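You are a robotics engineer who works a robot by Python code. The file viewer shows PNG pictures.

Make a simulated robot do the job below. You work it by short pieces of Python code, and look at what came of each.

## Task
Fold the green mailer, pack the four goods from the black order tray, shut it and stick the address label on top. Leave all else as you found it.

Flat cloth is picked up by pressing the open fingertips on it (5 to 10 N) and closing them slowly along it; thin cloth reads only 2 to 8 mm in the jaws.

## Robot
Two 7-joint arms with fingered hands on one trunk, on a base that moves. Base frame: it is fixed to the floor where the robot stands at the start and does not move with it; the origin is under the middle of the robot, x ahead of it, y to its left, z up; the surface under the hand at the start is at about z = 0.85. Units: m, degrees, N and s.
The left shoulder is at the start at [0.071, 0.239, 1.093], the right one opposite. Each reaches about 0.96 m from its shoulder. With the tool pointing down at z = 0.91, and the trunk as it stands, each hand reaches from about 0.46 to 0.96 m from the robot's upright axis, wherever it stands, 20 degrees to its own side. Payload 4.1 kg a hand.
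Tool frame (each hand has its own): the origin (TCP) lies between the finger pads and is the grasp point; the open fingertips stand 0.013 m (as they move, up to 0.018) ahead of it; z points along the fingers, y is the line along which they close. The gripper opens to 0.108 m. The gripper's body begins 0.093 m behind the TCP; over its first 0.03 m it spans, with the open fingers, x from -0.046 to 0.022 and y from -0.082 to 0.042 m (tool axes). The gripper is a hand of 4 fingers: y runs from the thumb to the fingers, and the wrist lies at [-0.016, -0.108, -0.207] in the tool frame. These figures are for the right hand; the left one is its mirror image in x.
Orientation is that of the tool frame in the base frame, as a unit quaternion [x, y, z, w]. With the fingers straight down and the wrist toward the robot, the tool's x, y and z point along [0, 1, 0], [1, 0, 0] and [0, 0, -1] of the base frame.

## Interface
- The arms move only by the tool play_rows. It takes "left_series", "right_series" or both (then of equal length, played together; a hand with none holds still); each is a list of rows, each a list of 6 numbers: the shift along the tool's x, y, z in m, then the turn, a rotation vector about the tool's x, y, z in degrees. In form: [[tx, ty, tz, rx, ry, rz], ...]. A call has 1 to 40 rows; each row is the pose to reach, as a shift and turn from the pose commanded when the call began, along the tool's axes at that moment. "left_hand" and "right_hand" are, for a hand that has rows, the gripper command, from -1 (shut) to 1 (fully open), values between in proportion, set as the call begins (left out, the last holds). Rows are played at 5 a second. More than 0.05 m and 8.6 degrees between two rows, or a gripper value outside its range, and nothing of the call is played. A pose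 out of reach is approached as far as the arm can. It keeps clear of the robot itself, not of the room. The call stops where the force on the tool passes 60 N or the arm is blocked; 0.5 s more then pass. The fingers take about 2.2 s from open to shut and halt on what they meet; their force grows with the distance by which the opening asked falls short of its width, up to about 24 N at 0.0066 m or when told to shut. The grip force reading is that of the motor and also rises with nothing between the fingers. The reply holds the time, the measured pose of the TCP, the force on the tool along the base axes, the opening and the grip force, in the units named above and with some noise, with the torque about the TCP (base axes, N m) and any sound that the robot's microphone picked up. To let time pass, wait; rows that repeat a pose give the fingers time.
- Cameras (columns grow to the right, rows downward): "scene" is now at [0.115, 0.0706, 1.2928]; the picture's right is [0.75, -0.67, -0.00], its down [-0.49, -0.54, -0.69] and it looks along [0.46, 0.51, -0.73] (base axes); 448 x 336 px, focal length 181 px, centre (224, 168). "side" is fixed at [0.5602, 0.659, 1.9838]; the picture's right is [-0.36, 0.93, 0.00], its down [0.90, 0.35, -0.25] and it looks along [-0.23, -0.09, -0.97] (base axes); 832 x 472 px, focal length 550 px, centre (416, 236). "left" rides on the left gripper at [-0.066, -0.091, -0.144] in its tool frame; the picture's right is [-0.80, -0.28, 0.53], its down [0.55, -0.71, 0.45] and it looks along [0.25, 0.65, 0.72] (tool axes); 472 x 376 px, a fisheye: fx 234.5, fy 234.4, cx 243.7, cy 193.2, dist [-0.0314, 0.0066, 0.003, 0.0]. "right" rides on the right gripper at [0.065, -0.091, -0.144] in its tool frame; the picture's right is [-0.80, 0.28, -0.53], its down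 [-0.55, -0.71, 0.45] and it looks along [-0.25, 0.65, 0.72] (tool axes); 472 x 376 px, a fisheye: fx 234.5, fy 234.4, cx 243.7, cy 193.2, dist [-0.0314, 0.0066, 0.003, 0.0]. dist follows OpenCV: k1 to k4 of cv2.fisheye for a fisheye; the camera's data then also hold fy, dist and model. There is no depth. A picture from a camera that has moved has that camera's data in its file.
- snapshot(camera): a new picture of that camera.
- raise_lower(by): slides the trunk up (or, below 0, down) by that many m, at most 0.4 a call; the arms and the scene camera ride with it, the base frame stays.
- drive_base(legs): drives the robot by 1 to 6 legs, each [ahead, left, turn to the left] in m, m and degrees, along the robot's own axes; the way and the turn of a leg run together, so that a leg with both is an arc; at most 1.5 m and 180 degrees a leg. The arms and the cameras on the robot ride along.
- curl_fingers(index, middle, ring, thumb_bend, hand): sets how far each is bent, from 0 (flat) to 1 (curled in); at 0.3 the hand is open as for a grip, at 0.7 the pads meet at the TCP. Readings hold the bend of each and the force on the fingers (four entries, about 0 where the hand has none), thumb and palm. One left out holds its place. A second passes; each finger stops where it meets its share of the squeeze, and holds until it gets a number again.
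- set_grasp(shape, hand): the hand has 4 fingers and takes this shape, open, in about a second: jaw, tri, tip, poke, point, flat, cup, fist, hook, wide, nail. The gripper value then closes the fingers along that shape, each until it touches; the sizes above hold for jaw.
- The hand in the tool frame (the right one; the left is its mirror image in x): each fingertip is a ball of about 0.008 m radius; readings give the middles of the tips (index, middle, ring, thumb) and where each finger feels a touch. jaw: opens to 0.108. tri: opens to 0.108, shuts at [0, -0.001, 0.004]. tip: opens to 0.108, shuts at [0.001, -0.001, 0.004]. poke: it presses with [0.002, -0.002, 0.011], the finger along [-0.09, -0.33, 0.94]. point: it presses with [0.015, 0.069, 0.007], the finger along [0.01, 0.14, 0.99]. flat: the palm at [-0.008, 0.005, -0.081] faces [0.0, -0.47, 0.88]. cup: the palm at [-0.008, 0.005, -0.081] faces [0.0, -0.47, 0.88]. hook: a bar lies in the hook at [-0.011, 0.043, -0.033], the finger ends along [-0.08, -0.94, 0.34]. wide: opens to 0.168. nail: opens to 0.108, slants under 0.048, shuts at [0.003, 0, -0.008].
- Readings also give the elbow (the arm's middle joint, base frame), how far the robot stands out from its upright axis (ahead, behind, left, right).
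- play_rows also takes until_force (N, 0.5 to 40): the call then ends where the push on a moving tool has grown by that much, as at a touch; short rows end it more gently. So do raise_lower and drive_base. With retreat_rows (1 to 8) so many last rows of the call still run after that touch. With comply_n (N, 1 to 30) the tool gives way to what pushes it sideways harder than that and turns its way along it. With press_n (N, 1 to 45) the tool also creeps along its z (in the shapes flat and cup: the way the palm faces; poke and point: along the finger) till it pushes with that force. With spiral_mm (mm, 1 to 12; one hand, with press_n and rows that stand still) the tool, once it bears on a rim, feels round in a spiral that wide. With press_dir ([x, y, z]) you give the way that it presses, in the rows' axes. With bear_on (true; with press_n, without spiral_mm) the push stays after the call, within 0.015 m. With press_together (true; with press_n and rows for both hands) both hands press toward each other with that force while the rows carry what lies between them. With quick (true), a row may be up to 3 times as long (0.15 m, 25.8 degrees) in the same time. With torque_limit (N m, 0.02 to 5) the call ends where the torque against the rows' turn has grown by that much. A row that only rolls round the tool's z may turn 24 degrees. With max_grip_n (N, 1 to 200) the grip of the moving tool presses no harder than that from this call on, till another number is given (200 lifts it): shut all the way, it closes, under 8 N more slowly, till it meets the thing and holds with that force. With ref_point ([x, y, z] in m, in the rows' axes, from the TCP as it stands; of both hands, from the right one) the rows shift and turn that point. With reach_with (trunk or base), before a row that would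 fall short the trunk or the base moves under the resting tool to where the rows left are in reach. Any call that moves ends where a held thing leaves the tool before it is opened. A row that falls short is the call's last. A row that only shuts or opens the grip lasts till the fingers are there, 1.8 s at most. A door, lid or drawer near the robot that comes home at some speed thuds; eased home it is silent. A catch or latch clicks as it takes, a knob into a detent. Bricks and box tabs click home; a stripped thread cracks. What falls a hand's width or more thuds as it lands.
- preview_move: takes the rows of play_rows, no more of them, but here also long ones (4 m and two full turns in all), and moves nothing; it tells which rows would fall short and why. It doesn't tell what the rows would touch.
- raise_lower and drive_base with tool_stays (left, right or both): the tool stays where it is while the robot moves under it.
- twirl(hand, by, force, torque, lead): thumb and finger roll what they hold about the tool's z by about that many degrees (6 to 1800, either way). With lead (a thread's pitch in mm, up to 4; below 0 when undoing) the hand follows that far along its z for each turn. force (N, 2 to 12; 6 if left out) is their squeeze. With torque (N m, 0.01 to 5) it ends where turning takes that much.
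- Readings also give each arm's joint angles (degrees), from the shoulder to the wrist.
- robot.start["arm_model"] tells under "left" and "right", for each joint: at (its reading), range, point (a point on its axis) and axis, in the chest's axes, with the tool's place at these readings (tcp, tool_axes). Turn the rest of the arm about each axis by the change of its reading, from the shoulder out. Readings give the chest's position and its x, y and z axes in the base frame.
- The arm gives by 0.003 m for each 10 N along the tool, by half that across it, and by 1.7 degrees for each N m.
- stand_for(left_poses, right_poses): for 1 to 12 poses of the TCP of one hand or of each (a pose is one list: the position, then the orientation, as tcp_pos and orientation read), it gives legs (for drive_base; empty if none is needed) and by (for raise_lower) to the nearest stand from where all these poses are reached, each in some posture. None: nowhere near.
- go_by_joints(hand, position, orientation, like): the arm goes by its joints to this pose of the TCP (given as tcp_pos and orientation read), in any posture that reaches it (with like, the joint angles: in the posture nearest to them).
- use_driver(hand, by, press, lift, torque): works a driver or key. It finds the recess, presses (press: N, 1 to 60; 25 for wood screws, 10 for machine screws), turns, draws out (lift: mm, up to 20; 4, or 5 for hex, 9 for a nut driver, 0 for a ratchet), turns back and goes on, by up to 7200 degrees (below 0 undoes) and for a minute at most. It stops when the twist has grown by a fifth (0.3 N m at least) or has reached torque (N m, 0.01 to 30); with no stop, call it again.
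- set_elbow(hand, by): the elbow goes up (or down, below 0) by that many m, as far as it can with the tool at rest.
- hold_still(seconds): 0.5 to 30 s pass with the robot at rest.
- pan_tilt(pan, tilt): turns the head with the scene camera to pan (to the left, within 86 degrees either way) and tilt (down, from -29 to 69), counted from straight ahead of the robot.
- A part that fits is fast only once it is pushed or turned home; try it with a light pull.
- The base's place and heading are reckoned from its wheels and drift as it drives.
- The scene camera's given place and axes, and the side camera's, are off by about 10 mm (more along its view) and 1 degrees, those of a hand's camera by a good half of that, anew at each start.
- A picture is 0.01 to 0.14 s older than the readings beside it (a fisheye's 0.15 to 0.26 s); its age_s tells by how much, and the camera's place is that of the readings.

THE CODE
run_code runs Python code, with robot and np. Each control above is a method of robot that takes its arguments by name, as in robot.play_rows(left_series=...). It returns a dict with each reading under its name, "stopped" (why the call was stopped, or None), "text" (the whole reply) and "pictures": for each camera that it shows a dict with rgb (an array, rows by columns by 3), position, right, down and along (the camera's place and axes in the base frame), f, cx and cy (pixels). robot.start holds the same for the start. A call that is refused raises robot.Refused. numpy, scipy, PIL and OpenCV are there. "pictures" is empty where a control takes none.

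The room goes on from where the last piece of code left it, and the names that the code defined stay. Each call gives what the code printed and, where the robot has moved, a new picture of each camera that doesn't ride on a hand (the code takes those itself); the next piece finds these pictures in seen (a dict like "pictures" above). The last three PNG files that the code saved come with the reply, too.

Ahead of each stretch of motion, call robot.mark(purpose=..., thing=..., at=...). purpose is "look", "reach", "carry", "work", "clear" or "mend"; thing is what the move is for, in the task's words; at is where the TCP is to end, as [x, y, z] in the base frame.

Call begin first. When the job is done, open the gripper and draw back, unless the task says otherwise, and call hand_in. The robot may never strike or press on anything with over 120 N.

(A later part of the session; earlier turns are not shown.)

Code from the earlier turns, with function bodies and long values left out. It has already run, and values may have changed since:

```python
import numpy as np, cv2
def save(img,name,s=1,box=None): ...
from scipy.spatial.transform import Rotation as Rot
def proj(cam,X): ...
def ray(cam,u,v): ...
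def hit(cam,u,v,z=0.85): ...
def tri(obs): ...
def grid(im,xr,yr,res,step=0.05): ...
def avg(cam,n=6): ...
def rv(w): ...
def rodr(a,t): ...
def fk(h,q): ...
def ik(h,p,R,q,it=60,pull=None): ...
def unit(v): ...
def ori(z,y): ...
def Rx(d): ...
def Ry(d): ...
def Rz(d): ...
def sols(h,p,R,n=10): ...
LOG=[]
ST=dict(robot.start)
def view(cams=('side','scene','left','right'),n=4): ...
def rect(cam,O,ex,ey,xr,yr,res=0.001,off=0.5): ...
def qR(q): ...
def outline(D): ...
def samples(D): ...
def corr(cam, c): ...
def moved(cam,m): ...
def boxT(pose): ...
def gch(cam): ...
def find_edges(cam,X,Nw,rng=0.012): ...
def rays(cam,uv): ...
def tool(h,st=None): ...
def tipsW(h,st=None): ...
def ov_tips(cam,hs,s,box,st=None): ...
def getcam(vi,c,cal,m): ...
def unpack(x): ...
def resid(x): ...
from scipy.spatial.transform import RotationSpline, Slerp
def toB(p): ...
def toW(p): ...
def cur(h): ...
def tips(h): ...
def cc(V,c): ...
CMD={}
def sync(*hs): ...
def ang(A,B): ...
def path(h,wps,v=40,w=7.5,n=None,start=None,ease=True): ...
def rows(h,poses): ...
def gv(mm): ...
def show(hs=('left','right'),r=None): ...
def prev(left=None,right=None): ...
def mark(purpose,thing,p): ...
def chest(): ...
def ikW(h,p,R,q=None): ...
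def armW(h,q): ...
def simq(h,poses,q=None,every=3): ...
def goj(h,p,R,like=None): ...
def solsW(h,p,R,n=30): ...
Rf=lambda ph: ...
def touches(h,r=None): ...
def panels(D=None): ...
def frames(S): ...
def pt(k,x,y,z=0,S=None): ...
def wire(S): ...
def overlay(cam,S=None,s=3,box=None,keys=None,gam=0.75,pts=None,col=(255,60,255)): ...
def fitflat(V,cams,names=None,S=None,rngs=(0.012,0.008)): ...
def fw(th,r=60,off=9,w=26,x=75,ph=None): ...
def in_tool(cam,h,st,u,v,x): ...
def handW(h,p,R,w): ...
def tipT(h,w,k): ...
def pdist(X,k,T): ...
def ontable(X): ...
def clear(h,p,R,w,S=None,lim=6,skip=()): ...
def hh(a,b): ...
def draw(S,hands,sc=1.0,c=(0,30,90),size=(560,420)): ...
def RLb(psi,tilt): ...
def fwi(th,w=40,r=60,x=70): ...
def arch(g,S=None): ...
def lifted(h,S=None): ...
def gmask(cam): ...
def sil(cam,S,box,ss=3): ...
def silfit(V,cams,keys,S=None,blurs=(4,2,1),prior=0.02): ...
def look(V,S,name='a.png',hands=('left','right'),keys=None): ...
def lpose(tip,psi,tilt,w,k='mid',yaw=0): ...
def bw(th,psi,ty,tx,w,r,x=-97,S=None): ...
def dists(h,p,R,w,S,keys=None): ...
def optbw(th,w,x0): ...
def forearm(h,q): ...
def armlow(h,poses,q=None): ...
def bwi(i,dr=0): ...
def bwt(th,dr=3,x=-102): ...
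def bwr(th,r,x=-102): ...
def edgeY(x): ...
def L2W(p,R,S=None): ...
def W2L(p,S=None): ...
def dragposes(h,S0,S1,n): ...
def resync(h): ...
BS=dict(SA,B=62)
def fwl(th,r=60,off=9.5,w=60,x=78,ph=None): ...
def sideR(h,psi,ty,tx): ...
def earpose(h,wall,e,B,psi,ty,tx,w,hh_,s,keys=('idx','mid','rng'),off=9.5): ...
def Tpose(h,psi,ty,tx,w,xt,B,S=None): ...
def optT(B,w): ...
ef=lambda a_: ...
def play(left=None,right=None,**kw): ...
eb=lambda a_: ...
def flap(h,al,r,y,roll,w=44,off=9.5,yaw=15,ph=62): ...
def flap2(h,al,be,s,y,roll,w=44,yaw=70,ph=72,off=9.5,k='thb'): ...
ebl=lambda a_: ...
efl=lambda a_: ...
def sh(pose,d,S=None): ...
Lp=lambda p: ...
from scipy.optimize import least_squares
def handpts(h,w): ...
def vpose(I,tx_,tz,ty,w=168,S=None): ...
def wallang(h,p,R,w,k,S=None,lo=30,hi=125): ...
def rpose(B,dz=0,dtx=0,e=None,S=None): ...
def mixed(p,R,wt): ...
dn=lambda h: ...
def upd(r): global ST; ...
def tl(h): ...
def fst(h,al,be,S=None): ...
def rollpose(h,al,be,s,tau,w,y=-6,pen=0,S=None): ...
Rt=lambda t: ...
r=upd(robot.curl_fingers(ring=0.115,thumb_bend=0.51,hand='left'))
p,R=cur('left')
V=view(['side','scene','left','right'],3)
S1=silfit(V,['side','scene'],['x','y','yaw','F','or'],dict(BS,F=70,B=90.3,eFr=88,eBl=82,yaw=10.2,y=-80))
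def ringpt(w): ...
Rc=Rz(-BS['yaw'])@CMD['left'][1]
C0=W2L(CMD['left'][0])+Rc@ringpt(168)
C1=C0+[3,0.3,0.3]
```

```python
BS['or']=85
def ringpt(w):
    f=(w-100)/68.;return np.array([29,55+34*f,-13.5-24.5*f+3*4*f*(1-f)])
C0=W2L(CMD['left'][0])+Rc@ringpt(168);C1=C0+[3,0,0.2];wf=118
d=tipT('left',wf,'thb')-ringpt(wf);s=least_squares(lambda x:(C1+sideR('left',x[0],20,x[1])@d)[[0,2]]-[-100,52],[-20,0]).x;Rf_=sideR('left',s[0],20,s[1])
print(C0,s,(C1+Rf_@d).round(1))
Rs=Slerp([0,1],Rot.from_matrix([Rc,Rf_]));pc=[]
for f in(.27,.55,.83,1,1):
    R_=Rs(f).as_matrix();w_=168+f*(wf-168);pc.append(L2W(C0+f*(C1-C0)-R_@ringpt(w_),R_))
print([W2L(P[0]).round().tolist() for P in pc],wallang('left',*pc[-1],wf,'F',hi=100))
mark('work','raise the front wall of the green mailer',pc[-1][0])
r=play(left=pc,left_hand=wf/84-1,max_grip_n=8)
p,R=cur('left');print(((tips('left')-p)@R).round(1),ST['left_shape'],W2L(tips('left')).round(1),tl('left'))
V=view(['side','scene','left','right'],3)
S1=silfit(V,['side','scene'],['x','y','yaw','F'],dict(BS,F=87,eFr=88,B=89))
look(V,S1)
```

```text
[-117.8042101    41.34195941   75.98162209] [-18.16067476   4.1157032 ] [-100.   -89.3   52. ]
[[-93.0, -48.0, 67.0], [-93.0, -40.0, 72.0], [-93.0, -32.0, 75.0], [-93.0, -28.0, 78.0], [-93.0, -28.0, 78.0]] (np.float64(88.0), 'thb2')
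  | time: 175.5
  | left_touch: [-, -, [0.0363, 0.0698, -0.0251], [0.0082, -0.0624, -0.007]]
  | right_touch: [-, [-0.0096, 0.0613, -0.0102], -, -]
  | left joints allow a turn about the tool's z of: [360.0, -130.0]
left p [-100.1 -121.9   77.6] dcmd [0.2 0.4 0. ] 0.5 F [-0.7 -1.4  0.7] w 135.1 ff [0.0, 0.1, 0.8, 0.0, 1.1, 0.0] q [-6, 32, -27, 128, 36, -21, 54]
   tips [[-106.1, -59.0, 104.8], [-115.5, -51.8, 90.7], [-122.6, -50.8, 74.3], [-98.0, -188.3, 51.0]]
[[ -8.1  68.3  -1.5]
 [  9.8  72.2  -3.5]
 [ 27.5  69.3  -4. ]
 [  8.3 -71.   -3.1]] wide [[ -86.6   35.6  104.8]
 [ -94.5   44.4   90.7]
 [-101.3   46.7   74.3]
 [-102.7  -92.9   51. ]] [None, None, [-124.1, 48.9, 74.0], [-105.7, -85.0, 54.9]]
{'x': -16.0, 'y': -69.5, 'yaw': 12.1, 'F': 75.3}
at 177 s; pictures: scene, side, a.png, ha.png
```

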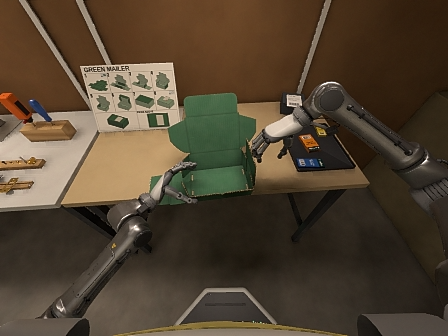

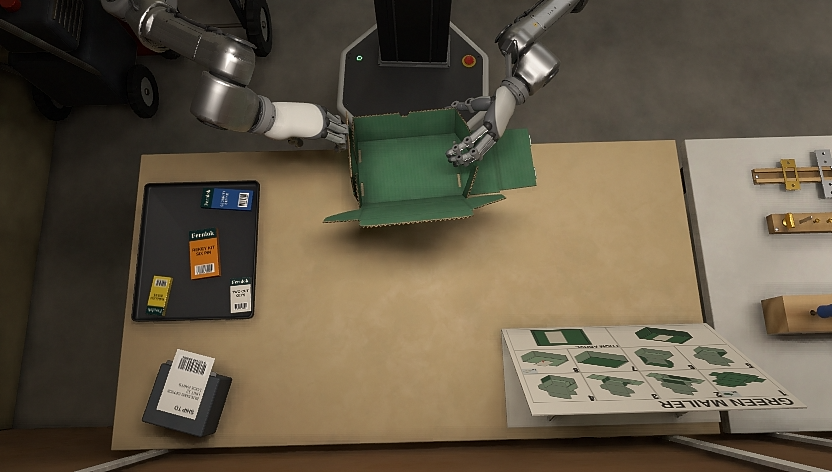

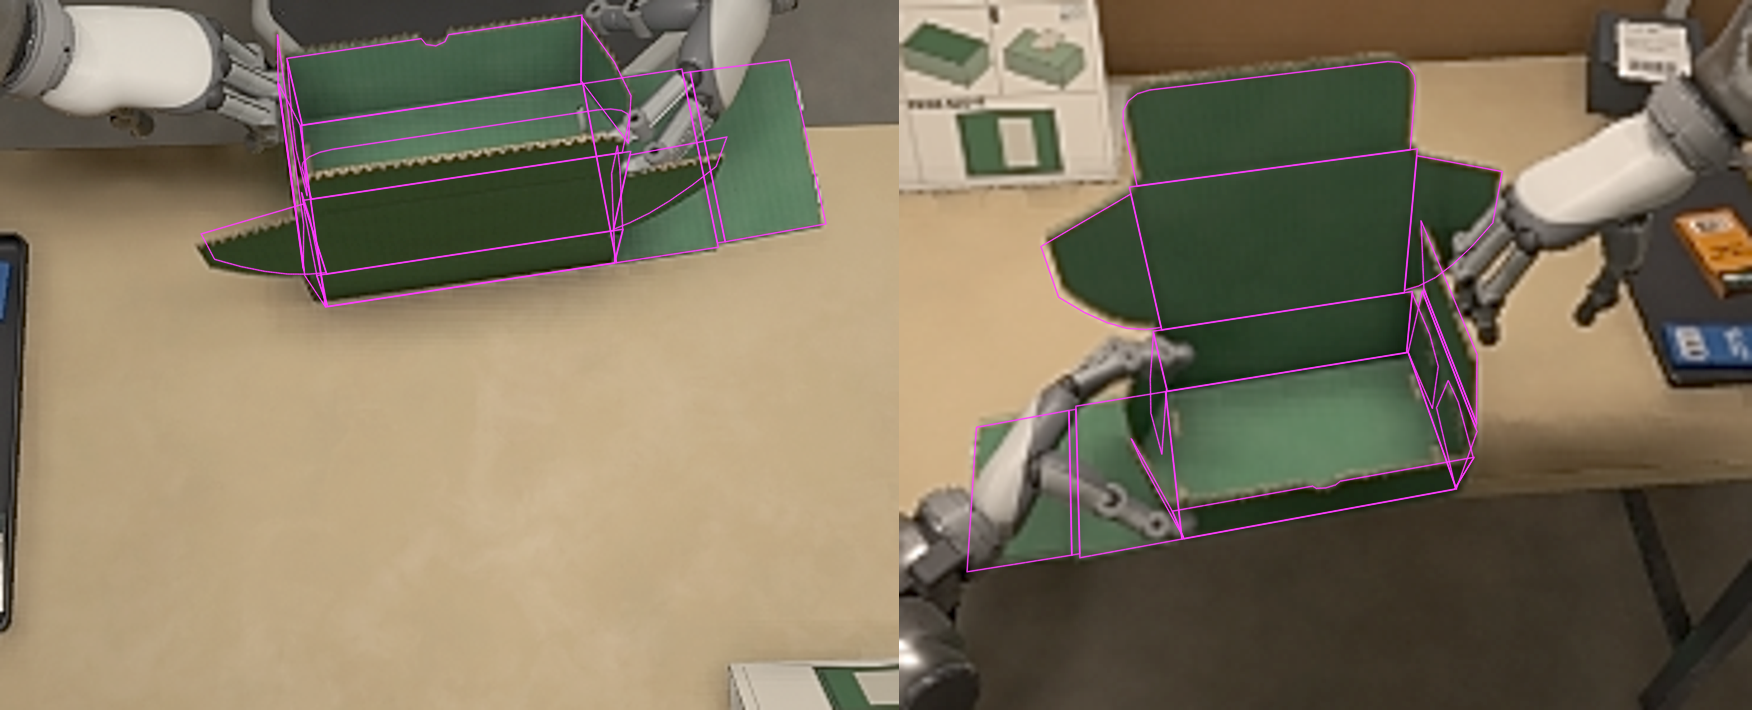

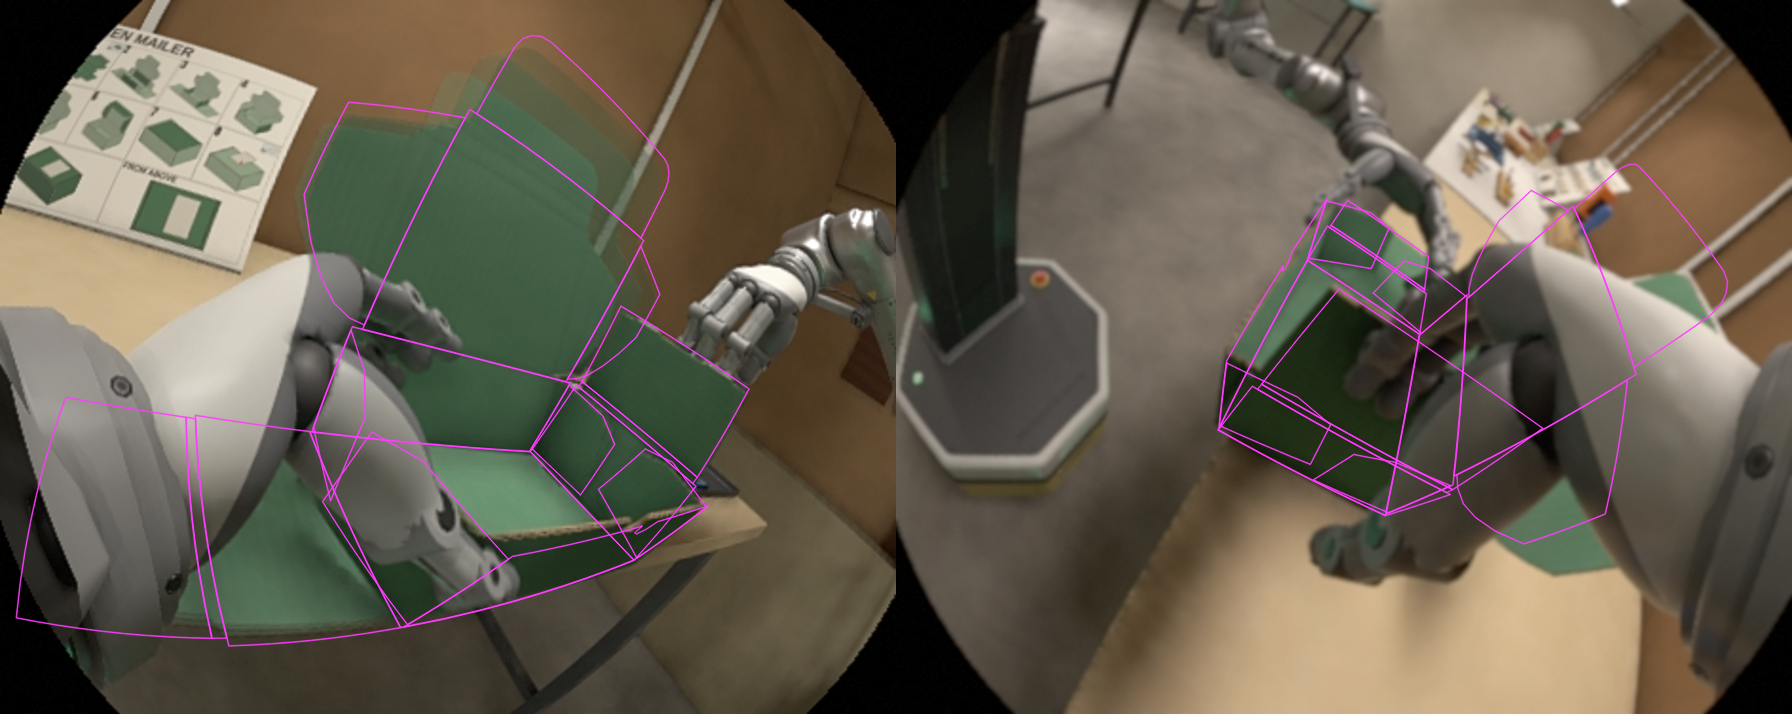

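```python
r=upd(robot.hold_still(seconds=0.5));show(('left','right'),r)
p,R=cur('left');print(((tips('left')-p)@R).round(1))
V=view(['side','scene','left','right'],4)
S1=silfit(V,['side','scene'],['x','y','yaw','F','B'],dict(BS,F=78,eFr=88,B=62,eBl=70,eBr=82,x=-16,y=-69,yaw=11.5))
BS.update(S1);print(W2L(tips('left')).round(1),tl('left'),tl('right'))
look(V,S1)
```

```text
| time: 177.3
  | right_touch: [-, [-0.0097, 0.0611, -0.0107], -, -]
left p [ -99.9 -121.9   77.6] dcmd [0.2 0.  0. ] 0.2 F [-0.8 -0.3  0.7] w 117.4 ff [0.0, 0.1, 0.0, 0.1, 0.1, 0.0] q [-6, 32, -27, 128, 36, -21, 54]
   tips [[-104.2, -59.6, 102.9], [-110.7, -56.5, 87.2], [-121.8, -53.0, 72.4], [-96.3, -184.8, 52.2]]
right p [157.7 -62.3 145.1] dcmd [0.2 0.  0. ] 0.1 F [ 0.4 -0.8 -0.1] w 61.3 ff [0.0, 0.5, 0.0, 0.1, 0.0, 0.0] q [45, 51, -32, 113, 99, -80, -39]
   tips [[120.9, -76.2, 143.1], [118.7, -58.3, 143.8], [115.7, -40.2, 148.2], [194.6, -53.5, 138.5]]
[[ -7.4  66.9   0.6]
 [  9.8  66.2   0.9]
 [ 28.2  66.7  -3.3]
 [  7.7 -67.5  -1.4]]
{'x': -21.5, 'y': -66.8, 'yaw': 8.9, 'F': 75.3, 'B': 64.5}
[[ -80.6   19.9  102.9]
 [ -86.5   24.    87.2]
 [ -97.    29.2   72.4]
 [ -92.2 -105.    52.2]] [] [None, [117.5, -13.5, 160.2], None, None]
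at 177 s; pictures: scene, side, a.png, ha.png
```

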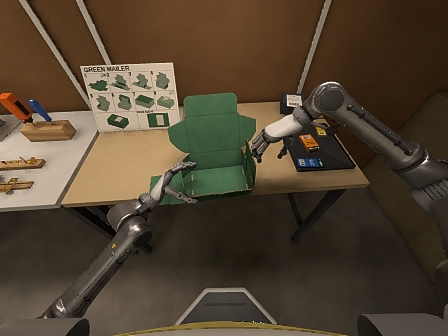

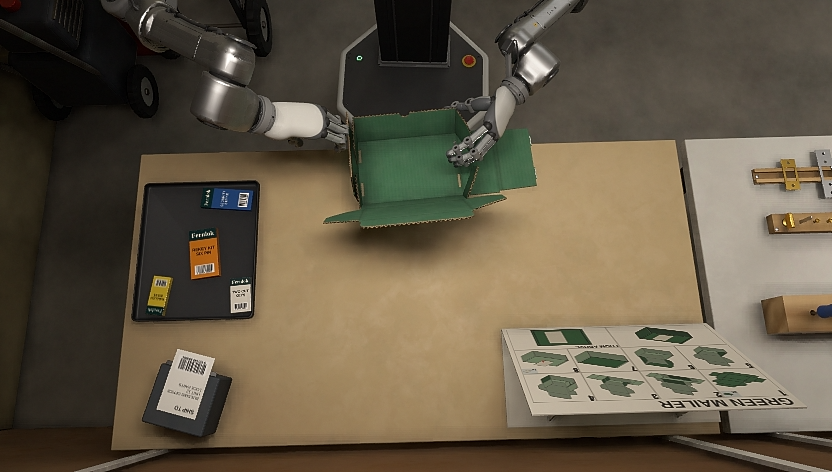

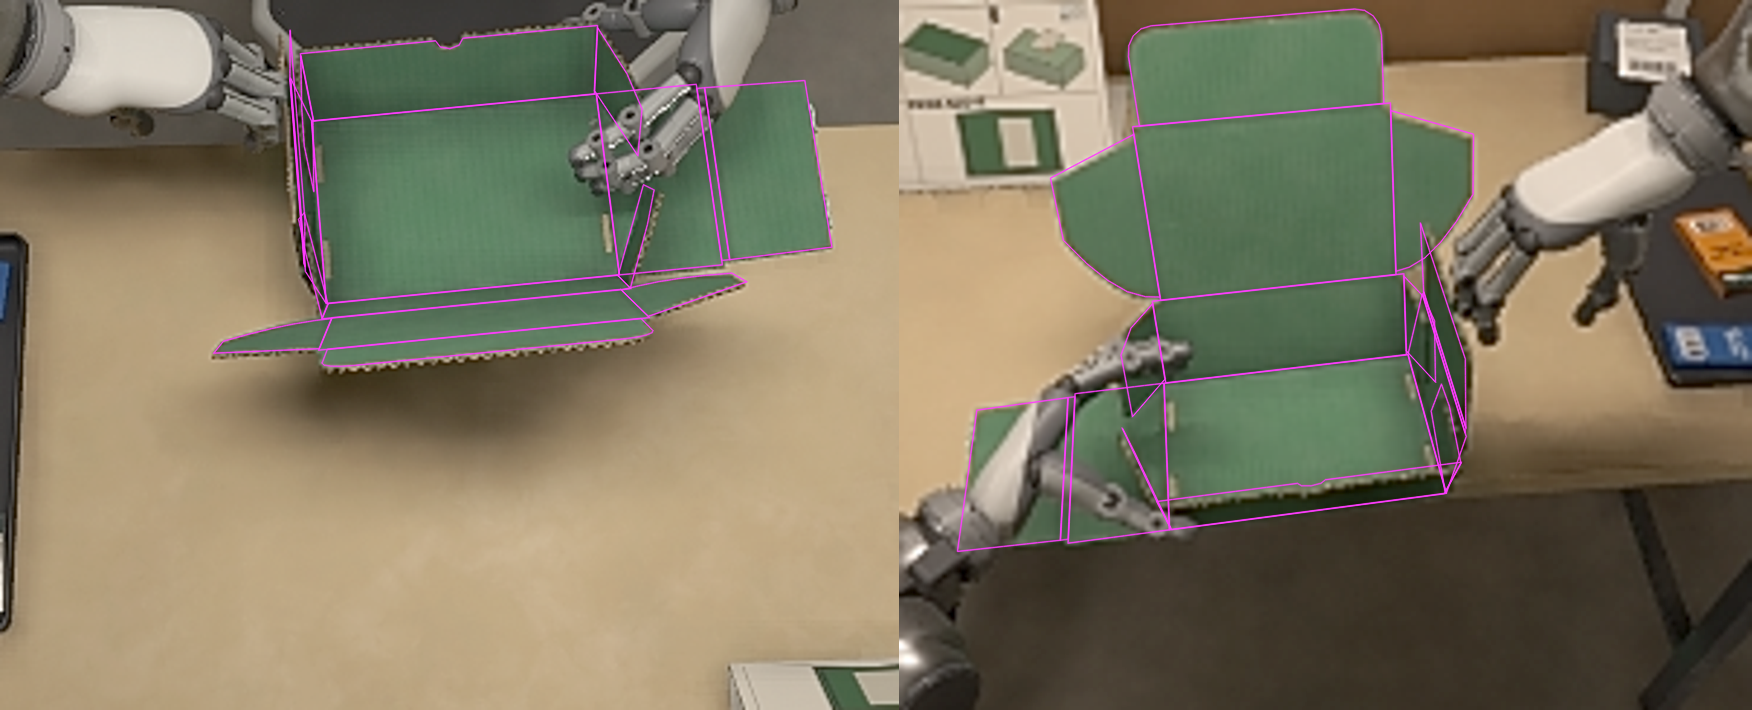

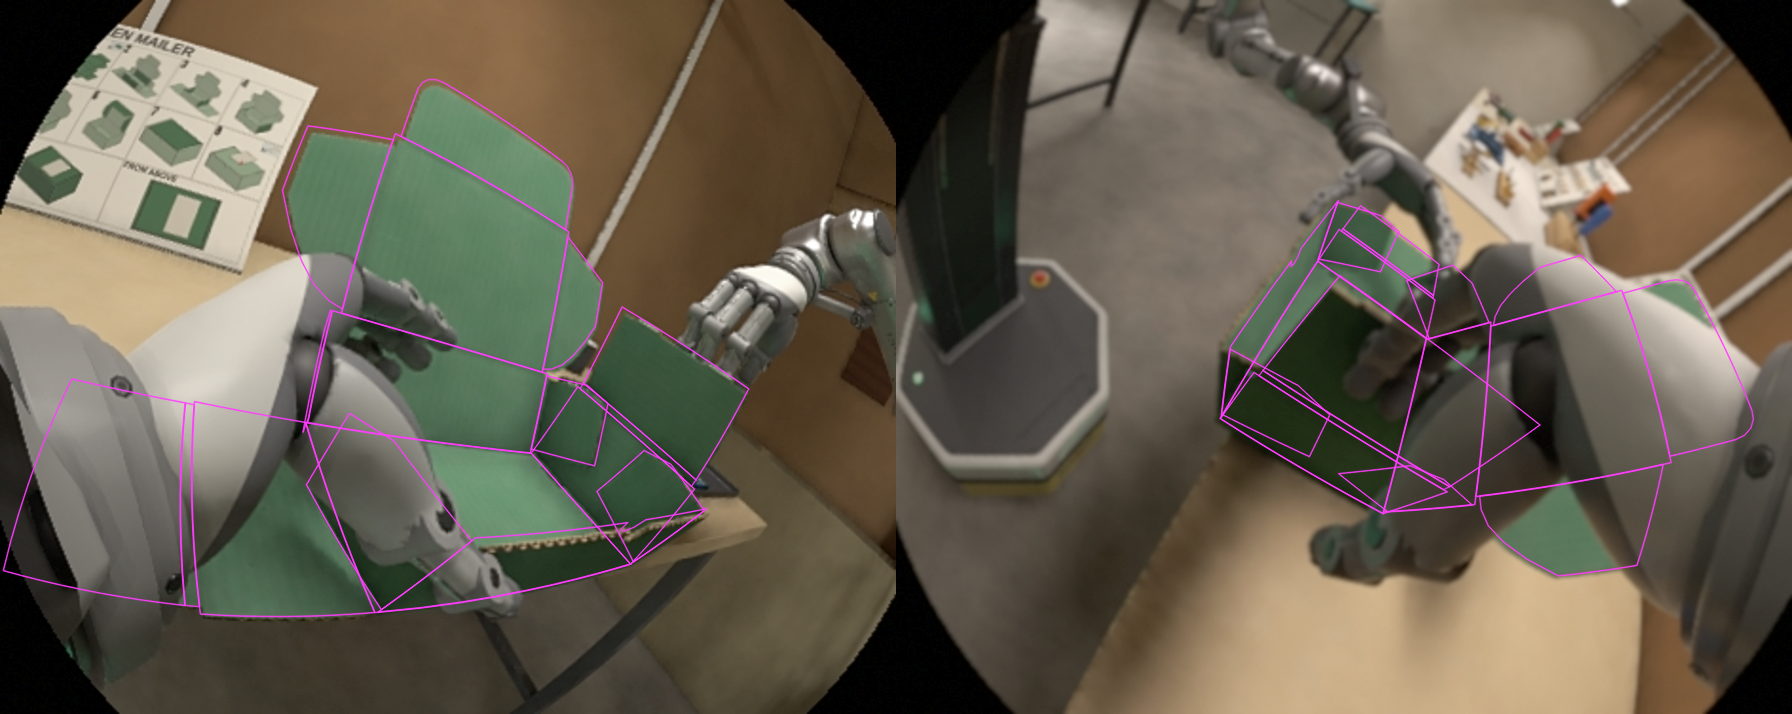

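```python
BS.update({'or':82,'F':74.5})
def CT(w):
    t=tipT('left',w,'rng');return np.array([35.7,t[1]-2,t[2]-17])
w1=144
def cpose(C,psi,tx,w=w1,ty=20): 
    R=sideR('left',psi,ty,tx);return L2W(np.array(C,float)-R@CT(w),R)
def rep(P,w,S,lim=8):
    X,r_,N=handW('left',*P,w);print(W2L(P[0]).round(),'rng',W2L(X[N.index('rngT')]).round(),'thb',W2L(X[N.index('thbT')]).round(),clear('left',*P,w,S,lim))
HL=cpose([-122,80,86],1,4)
for P,B in((HL,64.5),(cpose([-122,80,80],1,4),64.5),(cpose([-121,60,78],1,4),77),(cpose([-120,40,72.5],1,5),90),(cpose([-120,40,72.5],-8,6),90),(cpose([-120,40,72.5],-17,6),90)): rep(P,w1,dict(BS,B=B))
wf=119;d=tipT('left',wf,'thb')-CT(wf);C1=np.array([-119,40,72.5]);s=least_squares(lambda x:(C1+sideR('left',x[0],20,x[1])@d)[[0,2]]-[-100,52],[-20,0]).x;print(s)
P=cpose(C1,*s,w=wf);rep(P,wf,dict(BS,B=90,F=89));print(wallang('left',*P,wf,'F',hi=100))
pl,Rl=CMD['left'];Rm=Slerp([0,1],Rot.from_matrix([Rl,HL[1]]))
pH=path('left',[(pl+Rz(BS['yaw'])@[-4,-4,26],Rm(.3).as_matrix()),sh(HL,[0,-30,14]),sh(HL,[0,-4,6]),HL],v=18,w=5)
for i,P in enumerate(pH): rep(P,min(w1,118+9*i),BS)
print(armlow('left',pH));q=simq('left',pH)
```

```text
[-88.   1. 113.] rng [-103.   81.   88.] thb [-103.  -78.  110.] ['eBl:rng1 1']
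[-88.   1. 107.] rng [-103.   81.   82.] thb [-103.  -78.  104.] ['eBl:rng1 -5']
[-87. -19. 105.] rng [-102.   61.   80.] thb [-102.  -98.  102.] ['eBl:rng1 -4']
[-87. -40. 100.] rng [-101.   41.   74.] thb [-103. -118.   98.] ['eBl:rng1 -2']
[-88. -44.  87.] rng [-101.   40.   74.] thb [-106. -121.   74.] ['eBl:rng1 -4']
[-88. -45.  74.] rng [-101.   40.   74.] thb [-106. -119.   48.] ['eBl:rng1 -5']
[-18.53170056   4.52445993]
[-92. -32.  78.] rng [-100.   40.   74.] thb [-100.  -94.   52.] ['F:thb2 6', 'eFl:thb2 6', 'eBl:rng1 -5']
(np.float64(83.0), 'thb2')
[-88. -44.  86.] rng [-99.  27.  80.] thb [ -93. -107.   63.] ['F:thb1 -2', 'eFl:thb1 -2']
[-90. -46. 103.] rng [-103.   29.   93.] thb [ -98. -115.   83.] []
[-90. -44. 114.] rng [-104.   35.  100.] thb [-101. -118.   99.] []
[-89. -38. 123.] rng [-105.   44.  104.] thb [-103. -116.  115.] []
[-88. -29. 127.] rng [-103.   51.  102.] thb [-102. -108.  124.] []
[-87. -13. 123.] rng [-103.   68.   98.] thb [-102.  -91.  121.] []
[-88.  -2. 117.] rng [-103.   78.   92.] thb [-103.  -81.  115.] ['eBl:rng1 4']
[-88.   1. 113.] rng [-103.   81.   88.] thb [-103.  -78.  110.] ['eBl:rng1 1']
[170, 183, 191, 195, 195, 184, 174, 169]
0 [-5, 33, -26, 129, 37, -23, 56] elbow [-425. -574.   65.] 
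3 [0, 35, -22, 133, 41, -39, 70] elbow [-437. -538.   72.] 
6 [5, 36, -22, 128, 47, -40, 72] elbow [-443. -500.   81.] 
7 [5, 36, -22, 127, 47, -40, 71] elbow [-443. -500.   81.]
at 177 s; pictures: none, as the robot has not moved
```

```python
w1=134
HL=cpose([-122,80,84],-4,4,w1)
Rm=Slerp([0,1],Rot.from_matrix([Rl,HL[1]]))
pH=path('left',[(pl+Rz(BS['yaw'])@[-5,-11,24],Rm(.3).as_matrix()),sh(HL,[0,-38,15]),sh(HL,[0,-5,7]),HL],v=18,w=5)
for i,P in enumerate(pH): rep(P,min(w1,118+6*i),BS)
mark('mend','back-left ear of the green mailer',HL[0])
r=play(left=pH,left_hand=w1/84-1,max_grip_n=200)
p0,R0=CMD['left'];Y=Rz(BS['yaw'])
arc=[(p0+Y@[1.5*f,-40*f,-6.5*f**2.2],R0) for f in(.06,.2,.38,.56,.74,.9,1)]
mark('work','raise the back wall of the green mailer by its ear',arc[-1][0])
if not r['stopped']: r=play(left=[CMD['left']]*4+arc+arc[-1:]*3,press_n=5,press_dir=dn('left'),bear_on=True)
p,R=cur('left');print(((tips('left')-p)@R).round(1),W2L(p).round(1),W2L(tips('left')).round(1),tl('left'))
V=view(['side','scene','left','right'],3)
S1=silfit(V,['side','scene'],['x','y','yaw','F'],dict(BS,B=89.5))
look(V,S1)
```

```text
[-88. -47.  85.] rng [-99.  24.  79.] thb [ -93. -110.   60.] ['F:thb1 1', 'eFl:thb1 1']
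[-91. -53.  99.] rng [-103.   21.   92.] thb [ -98. -119.   77.] []
[-92. -49. 111.] rng [-104.   27.   99.] thb [-101. -120.   94.] []
[-91. -39. 119.] rng [-104.   39.  102.] thb [-102. -112.  108.] []
[-91. -24. 119.] rng [-103.   53.  100.] thb [-102.  -98.  110.] []
[-91.  -9. 116.] rng [-103.   68.   96.] thb [-102.  -82.  106.] ['eBl:rng1 7']
[-91.   1. 110.] rng [-103.   78.   90.] thb [-102.  -72.  100.] ['eBl:rng1 2']
[-91.   4. 105.] rng [-103.   81.   86.] thb [-102.  -70.   96.] ['eBl:rng1 -1']
  | time: 180.1
  | right_touch: [-, [-0.0089, 0.0602, -0.0093], -, -]
  | left joints allow a turn about the tool's z of: [20.0, -120.0]
left p [-111.4  -76.8  105.4] dcmd [0.3 0.3 0.1] 0.6 F [-0.1 -0.6 -1.1] w 133.8 ff [0.0, 0.1, 0.0, 0.1, 0.0, 0.0] q [4, 36, -23, 126, 46, -34, 67]
   tips [[-120.8, -3.6, 117.8], [-124.8, -2.5, 100.9], [-135.6, -2.1, 84.5], [-112.3, -149.2, 96.1]]
  | time: 183.4
  | left_touch: [-, -, -, [0.0157, -0.0763, -0.0027]]
  | right_touch: [-, [-0.0101, 0.0604, -0.0095], -, -]
  | left joints allow a turn about the tool's z of: [360.0, -120.0]
left p [-103.8 -115.8   78.7] dcmd [0. 0. 0.] 0.0 F [ 0.8 -0.6  1. ] w 135.7 ff [0.0, 0.0, 0.0, 0.0, 1.1, 0.0] q [-2, 35, -25, 128, 43, -32, 64]
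   tips [[-113.1, -42.5, 90.9], [-117.2, -41.5, 74.0], [-127.9, -41.2, 57.7], [-104.2, -191.6, 69.6]]
[[ -7.9  74.3  -5.4]
 [  9.4  75.   -3.3]
 [ 28.4  75.7  -7.8]
 [  8.3 -75.7  -5. ]] [-88.9 -35.7  78.7] [[ -86.8   38.2   90.9]
 [ -90.6   39.8   74. ]
 [-101.2   41.8   57.7]
 [-101.  -110.5   69.6]] [None, None, None, [-101.4, -110.8, 61.8]]
{'x': -47.5, 'y': -41.1, 'yaw': 11.7, 'F': 31.0}
at 183 s; pictures: scene, side, a.png, ha.png
```

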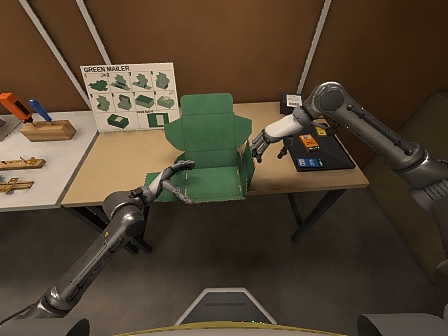

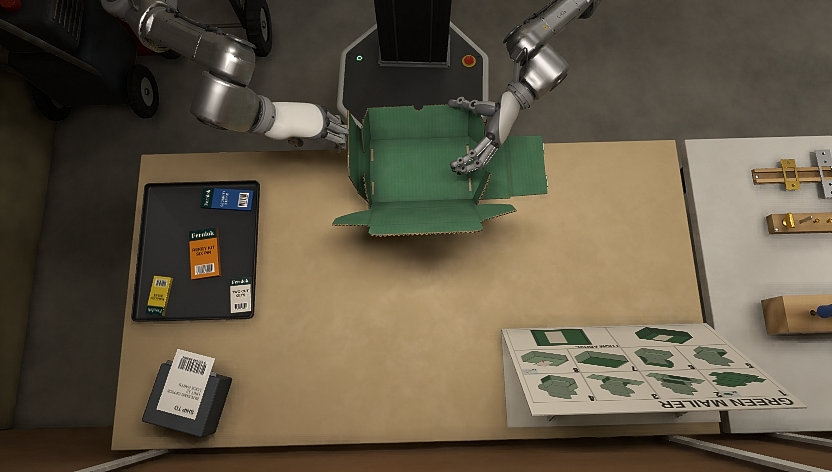

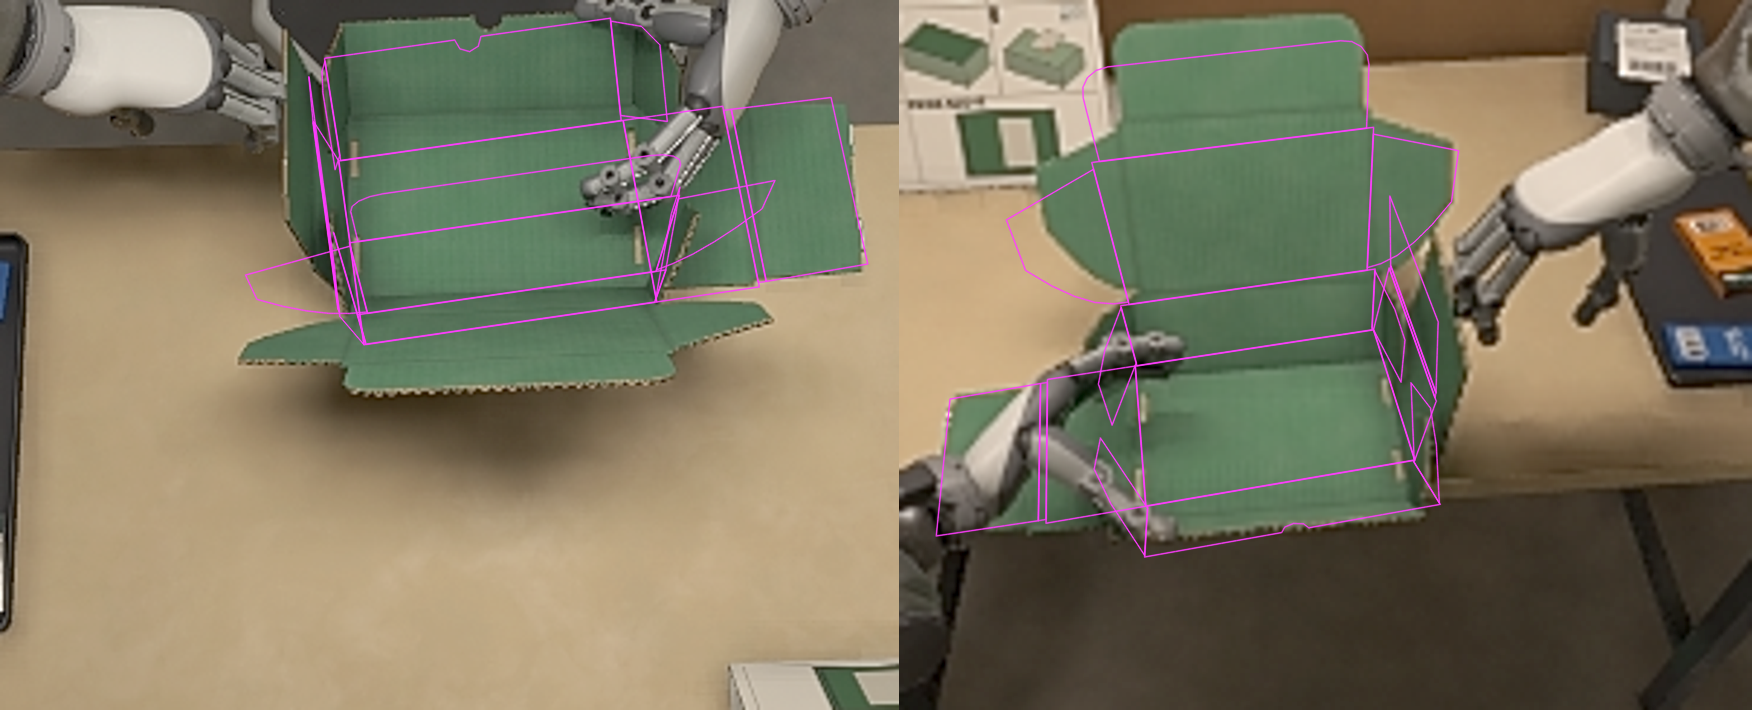

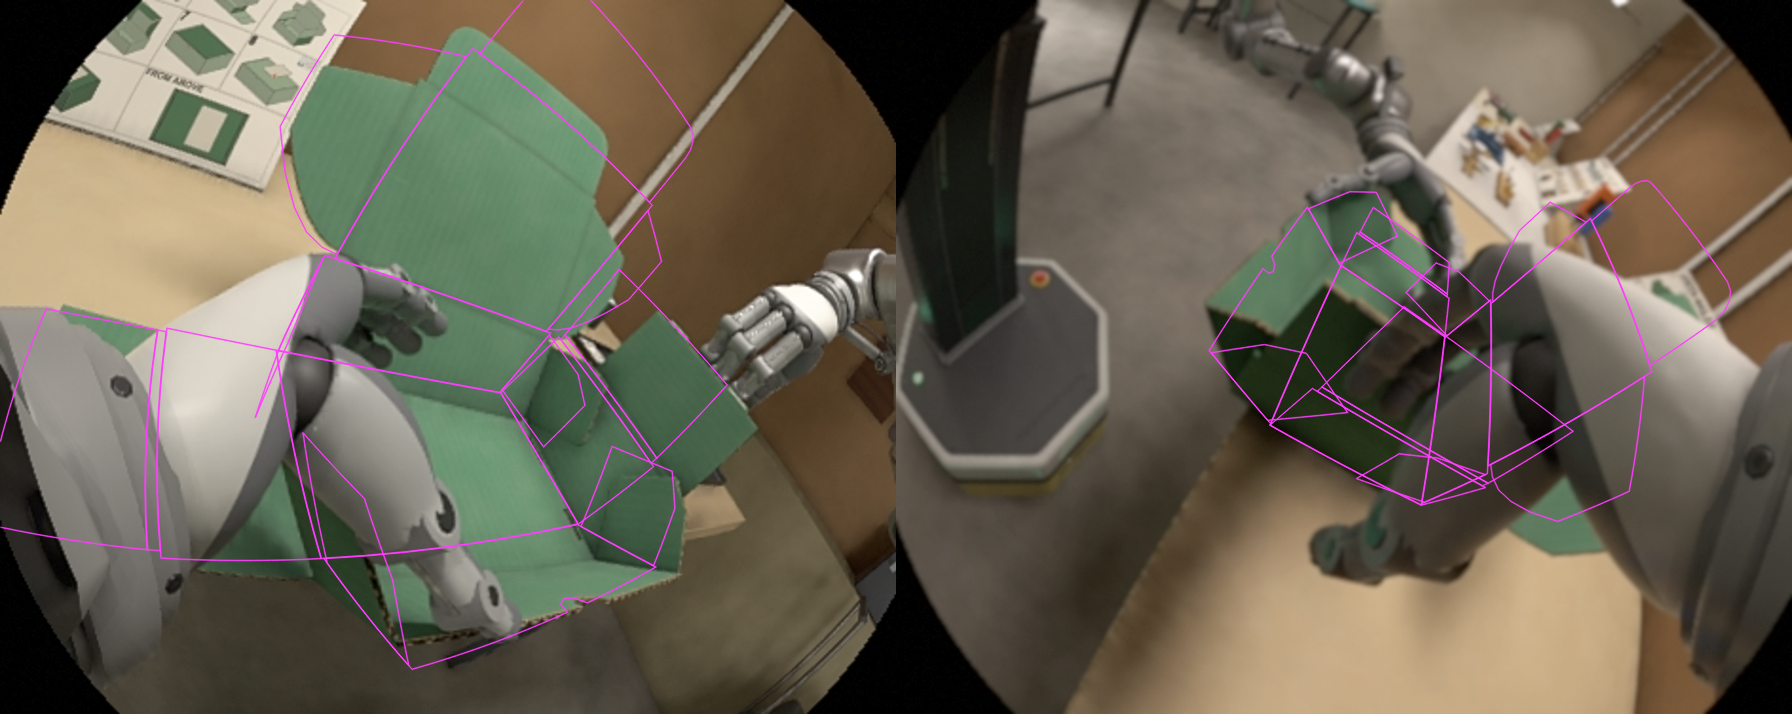

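```python
V=view(['side','scene','left','right'],4)
S1=silfit(V,['side','scene'],['x','y','yaw','F','B','or'],dict(BS,F=52,B=63,x=-48,y=-64,yaw=3,eFr=75,eBr=80,eBl=68,eFl=70,**{'or':70}))
S1=silfit(V,['side','scene'],['x','y','yaw','F','B','or','sr','eBl','eFl'],S1,blurs=(2,1))
BS.update(S1);print(W2L(tips('left')).round(1),tl('left'),W2L(tips('right')).round(1),tl('right'))
look(V,S1)
for s in LOG[-3:]: print(s['time'],s['left_force'],s['left_finger forces'],s['right_finger forces'],s.get('right_touch'))
```

```text
{'x': -47.4, 'y': -66.2, 'yaw': 5.3, 'F': 53.2, 'B': 61.3, 'or': 73.7}
{'x': -47.6, 'y': -66.3, 'yaw': 5.3, 'F': 53.3, 'B': 61.3, 'or': 73.7, 'sr': 6.0, 'eBl': 72.4, 'eFl': 69.6}
[[ -63.1   29.7   90.9]
 [ -67.    31.1   74. ]
 [ -77.6   32.4   57.7]
 [ -67.9 -119.5   69.6]] [None, None, None, [-68.3, -119.8, 61.8]] [[166.8 -25.4 143. ]
 [165.6  -7.5 143.4]
 [165.1  10.9 148.1]
 [242.4  -9.6 138.4]] [None, [144.7, -8.6, 158.8], None, None]
177.3 [-0.5, 0.7, 0.7] [0.0, 0.1, 0.0, 0.1, 0.1, 0.0] [0.0, 0.5, 0.0, 0.1, 0.0, 0.0] [None, [-0.0097, 0.0611, -0.0107], None, None]
180.1 [-0.6, -0.1, -1.1] [0.0, 0.1, 0.0, 0.1, 0.0, 0.0] [0.1, 0.3, 0.0, 0.0, 0.1, 0.0] [None, [-0.0089, 0.0602, -0.0093], None, None]
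183.4 [-0.3, -0.9, 1.0] [0.0, 0.0, 0.0, 0.0, 1.1, 0.0] [0.0, 0.4, 0.1, 0.0, 0.1, 0.1] [None, [-0.0101, 0.0604, -0.0095], None, None]
at 183 s; pictures: a.png, ha.png
```

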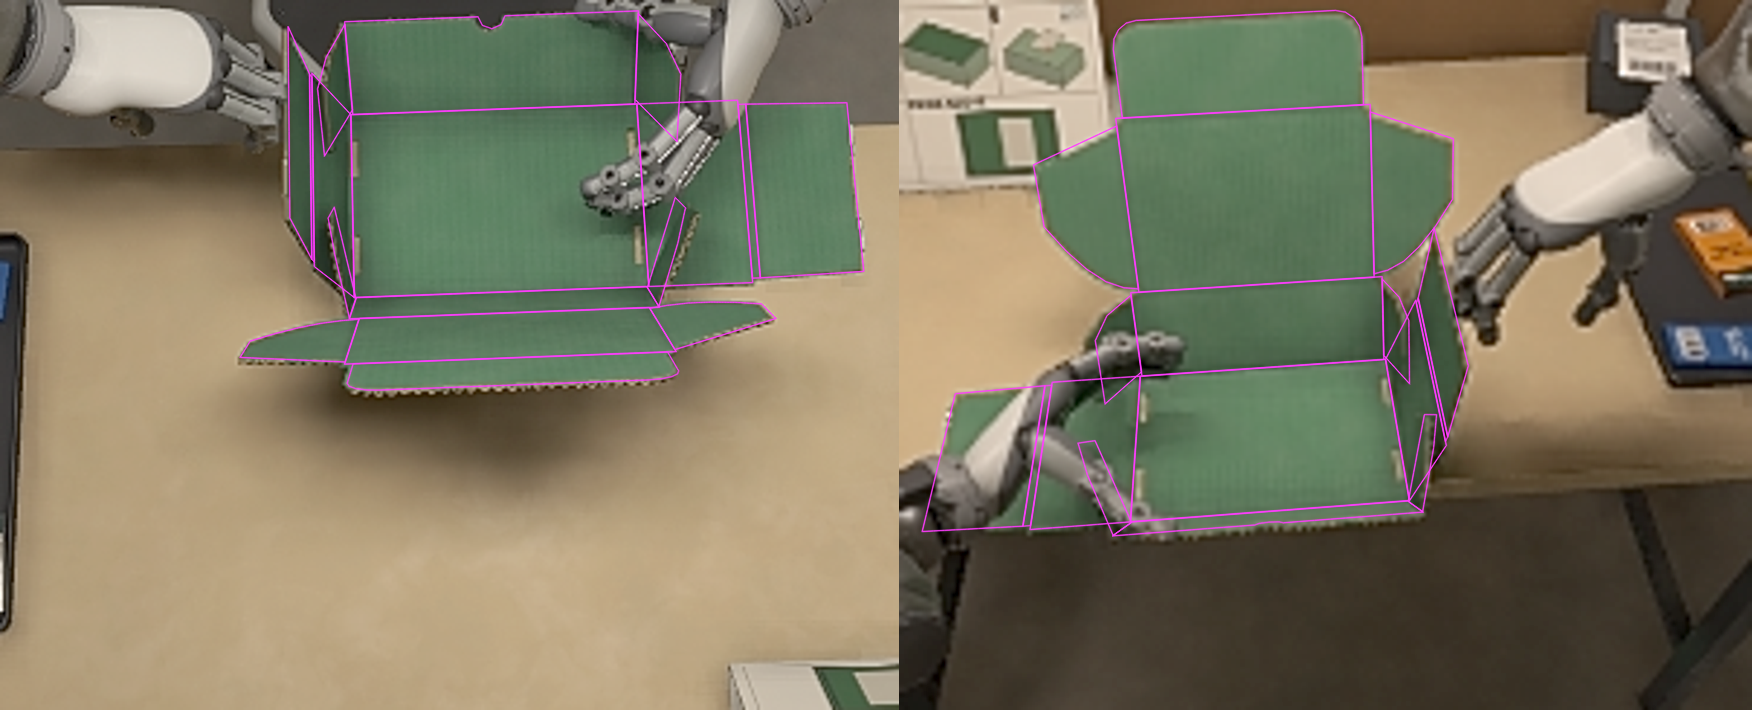

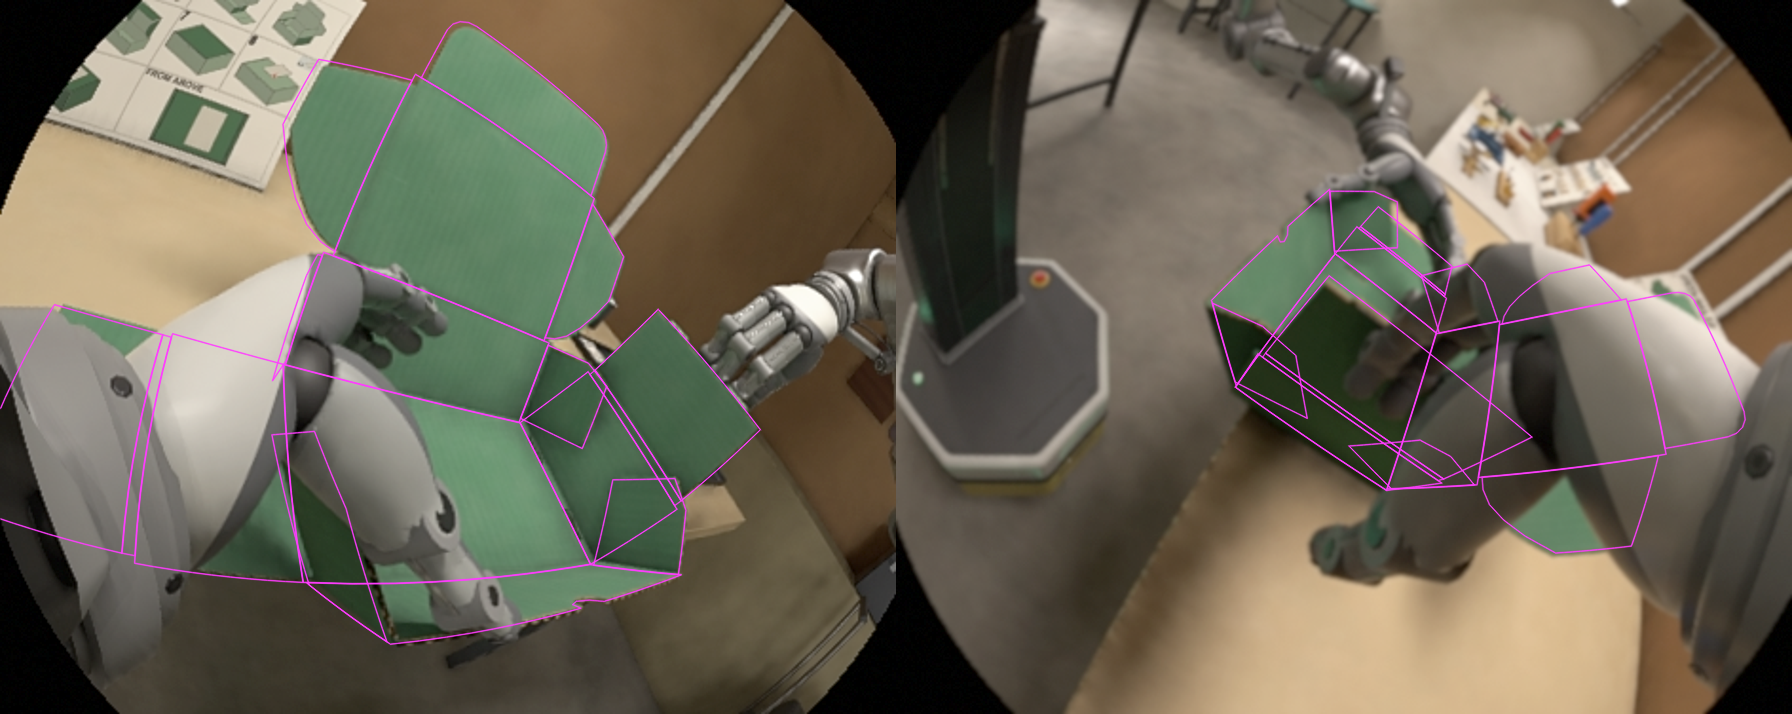

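```python
src=open('/tmp/hp.py').read().replace("(-29,82,-40),3),9)","(-29,88,-40),3),8)").replace("(-32,68,-62)","(-32,72,-62)")
open('/tmp/hp2.py','w').write(src);exec(compile(src,'/tmp/hp2.py','exec'))
BS.update(eBl=64,F=56);w1=140
def cpose(C,psi,yaw,w=w1,ty=12,tx=4):
    R=Rz(-yaw)@sideR('left',psi,ty,tx);return L2W(np.array(C,float)-R@CT(w),R)
def earpt(s,h,B,e):
    b=np.radians(B);e=np.radians(e);return np.array([-109-s*np.cos(e),74+h*np.cos(b)-s*np.sin(e)*np.sin(b),0.8+h*np.sin(b)+s*np.sin(e)*np.cos(b)])
print(earpt(34,73,61.3,64),earpt(46,72,61.3,64),earpt(36,73,90.5,72))
for P,B in((cpose([-124,85,92],-21,19),61.3),(cpose([-124,85,79],-21,19),61.3),(cpose([-122,63,78],-21,17),76),(cpose([-120,41,72.5],-21,14),90),(cpose([-120,41,72.5],-21,0),90),(cpose([-120,41,72.5],-18,0),90)): rep(P,w1,dict(BS,B=B,eBl=64 if B<70 else 70),12)
for wf in(110,114):
    d=tipT('left',wf,'thb')-CT(wf);C1=np.array([-119,41,72.5]);s=least_squares(lambda x:(C1+Rz(-x[1])@sideR('left',x[0],12,4)@d)[[0,2]]-[-99,52],[-20,0]).x;print(s)
    P=cpose(C1,*s,w=wf);rep(P,wf,dict(BS,B=90,F=89,eBl=72),12);print(wallang('left',*P,wf,'F',hi=100))
HL=cpose([-124,85,92],-21,19);pl,Rl=CMD['left'];Rm=Slerp([0,1],Rot.from_matrix([Rl,HL[1]]));print(W2L(pl),W2L(HL[0]))
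pH=path('left',[(pl+[0,0,44],Rl),(Lp([-112,-22,128]),Rm(.35).as_matrix()),sh(HL,[-8,-2,16]),HL],v=20,w=6)
for i,P in enumerate(pH): rep(P,w1,BS,14)
print(armlow('left',pH));q=simq('left',pH,every=4)
```

```text
[-123.90461899   82.25160782   79.50681864] [-129.16507275   72.31089933   83.80913672] [-120.1246118    39.126232     73.49844096]
[-124.   -3.   92.] rng [-107.   78.   96.] thb [-158.  -65.   59.] ['eBl:rng1 6']
[-124.   -3.   79.] rng [-107.   78.   83.] thb [-158.  -65.   46.] ['eBl:rng1 -5']
[-118.  -25.   78.] rng [-105.   57.   82.] thb [-151.  -88.   45.] ['eBl:rng1 -5']
[-112.  -47.   73.] rng [-102.   36.   77.] thb [-141. -112.   40.] ['eBl:rng1 -3']
[-91. -42.  73.] rng [-102.   40.   77.] thb [-104. -112.   40.] ['F:thb2 -5', 'eFl:thb2 -5', 'eBl:rng1 -5']
[-91. -42.  77.] rng [-102.   40.   77.] thb [-104. -114.   48.] ['F:thb2 -7', 'eFl:thb2 -7', 'eBl:rng1 -4']
[-20.96358521  -1.33482987]
[-96. -28.  80.] rng [-101.   41.   77.] thb [-99. -85.  52.] ['F:thb2 -2', 'eFl:thb2 -2', 'eBl:rng1 -4']
(np.float64(91.5), 'thb2')
[-20.25159086  -1.356902  ]
[-95. -30.  80.] rng [-101.   41.   77.] thb [-99. -88.  52.] ['F:thb2 1', 'eFl:thb2 1', 'eBl:rng1 -4']
(np.float64(88.0), 'thb2')
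[-60.55134304 -44.1420518   78.7       ] [-123.56364295   -3.39198871   92.42079531]
[-61. -44.  89.] rng [-80.  35.  70.] thb [ -69. -121.   80.] ['F:thbT 7', 'eFl:thb0 13']
[-61. -44. 109.] rng [-80.  35.  90.] thb [ -69. -121.  100.] []
[-64. -43. 124.] rng [-81.  37. 106.] thb [ -74. -120.  114.] []
[-82. -36. 126.] rng [-95.  45. 110.] thb [ -95. -112.  113.] []
[-100.  -28.  128.] rng [-110.   54.  113.] thb [-116. -103.  112.] []
[-115.  -20.  128.] rng [-119.   62.  117.] thb [-135.  -93.  109.] []
[-123.  -15.  125.] rng [-120.   68.  118.] thb [-148.  -85.  101.] []
[-129.  -10.  118.] rng [-120.   73.  116.] thb [-159.  -76.   90.] []
[-132.   -6.  110.] rng [-116.   76.  113.] thb [-166.  -68.   77.] []
[-127.   -4.   97.] rng [-110.   78.  101.] thb [-161.  -65.   64.] ['eBl:rng1 11']
[-124.   -3.   92.] rng [-107.   78.   96.] thb [-158.  -65.   59.] ['eBl:rng1 6']
[170, 183, 189, 180, 174, 174, 160, 141, 119, 106, 102]
0 [-2, 35, -24, 129, 43, -33, 65] elbow [-437. -547.   72.] 
4 [5, 51, -25, 128, 68, -21, 54] elbow [-520. -511.  149.] 
8 [11, 42, -10, 102, 127, -51, -9] elbow [-481. -466.  120.] 
10 [12, 40, -11, 99, 127, -53, -12] elbow [-469. -460.  111.]
at 183 s; pictures: none, as the robot has not moved
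```

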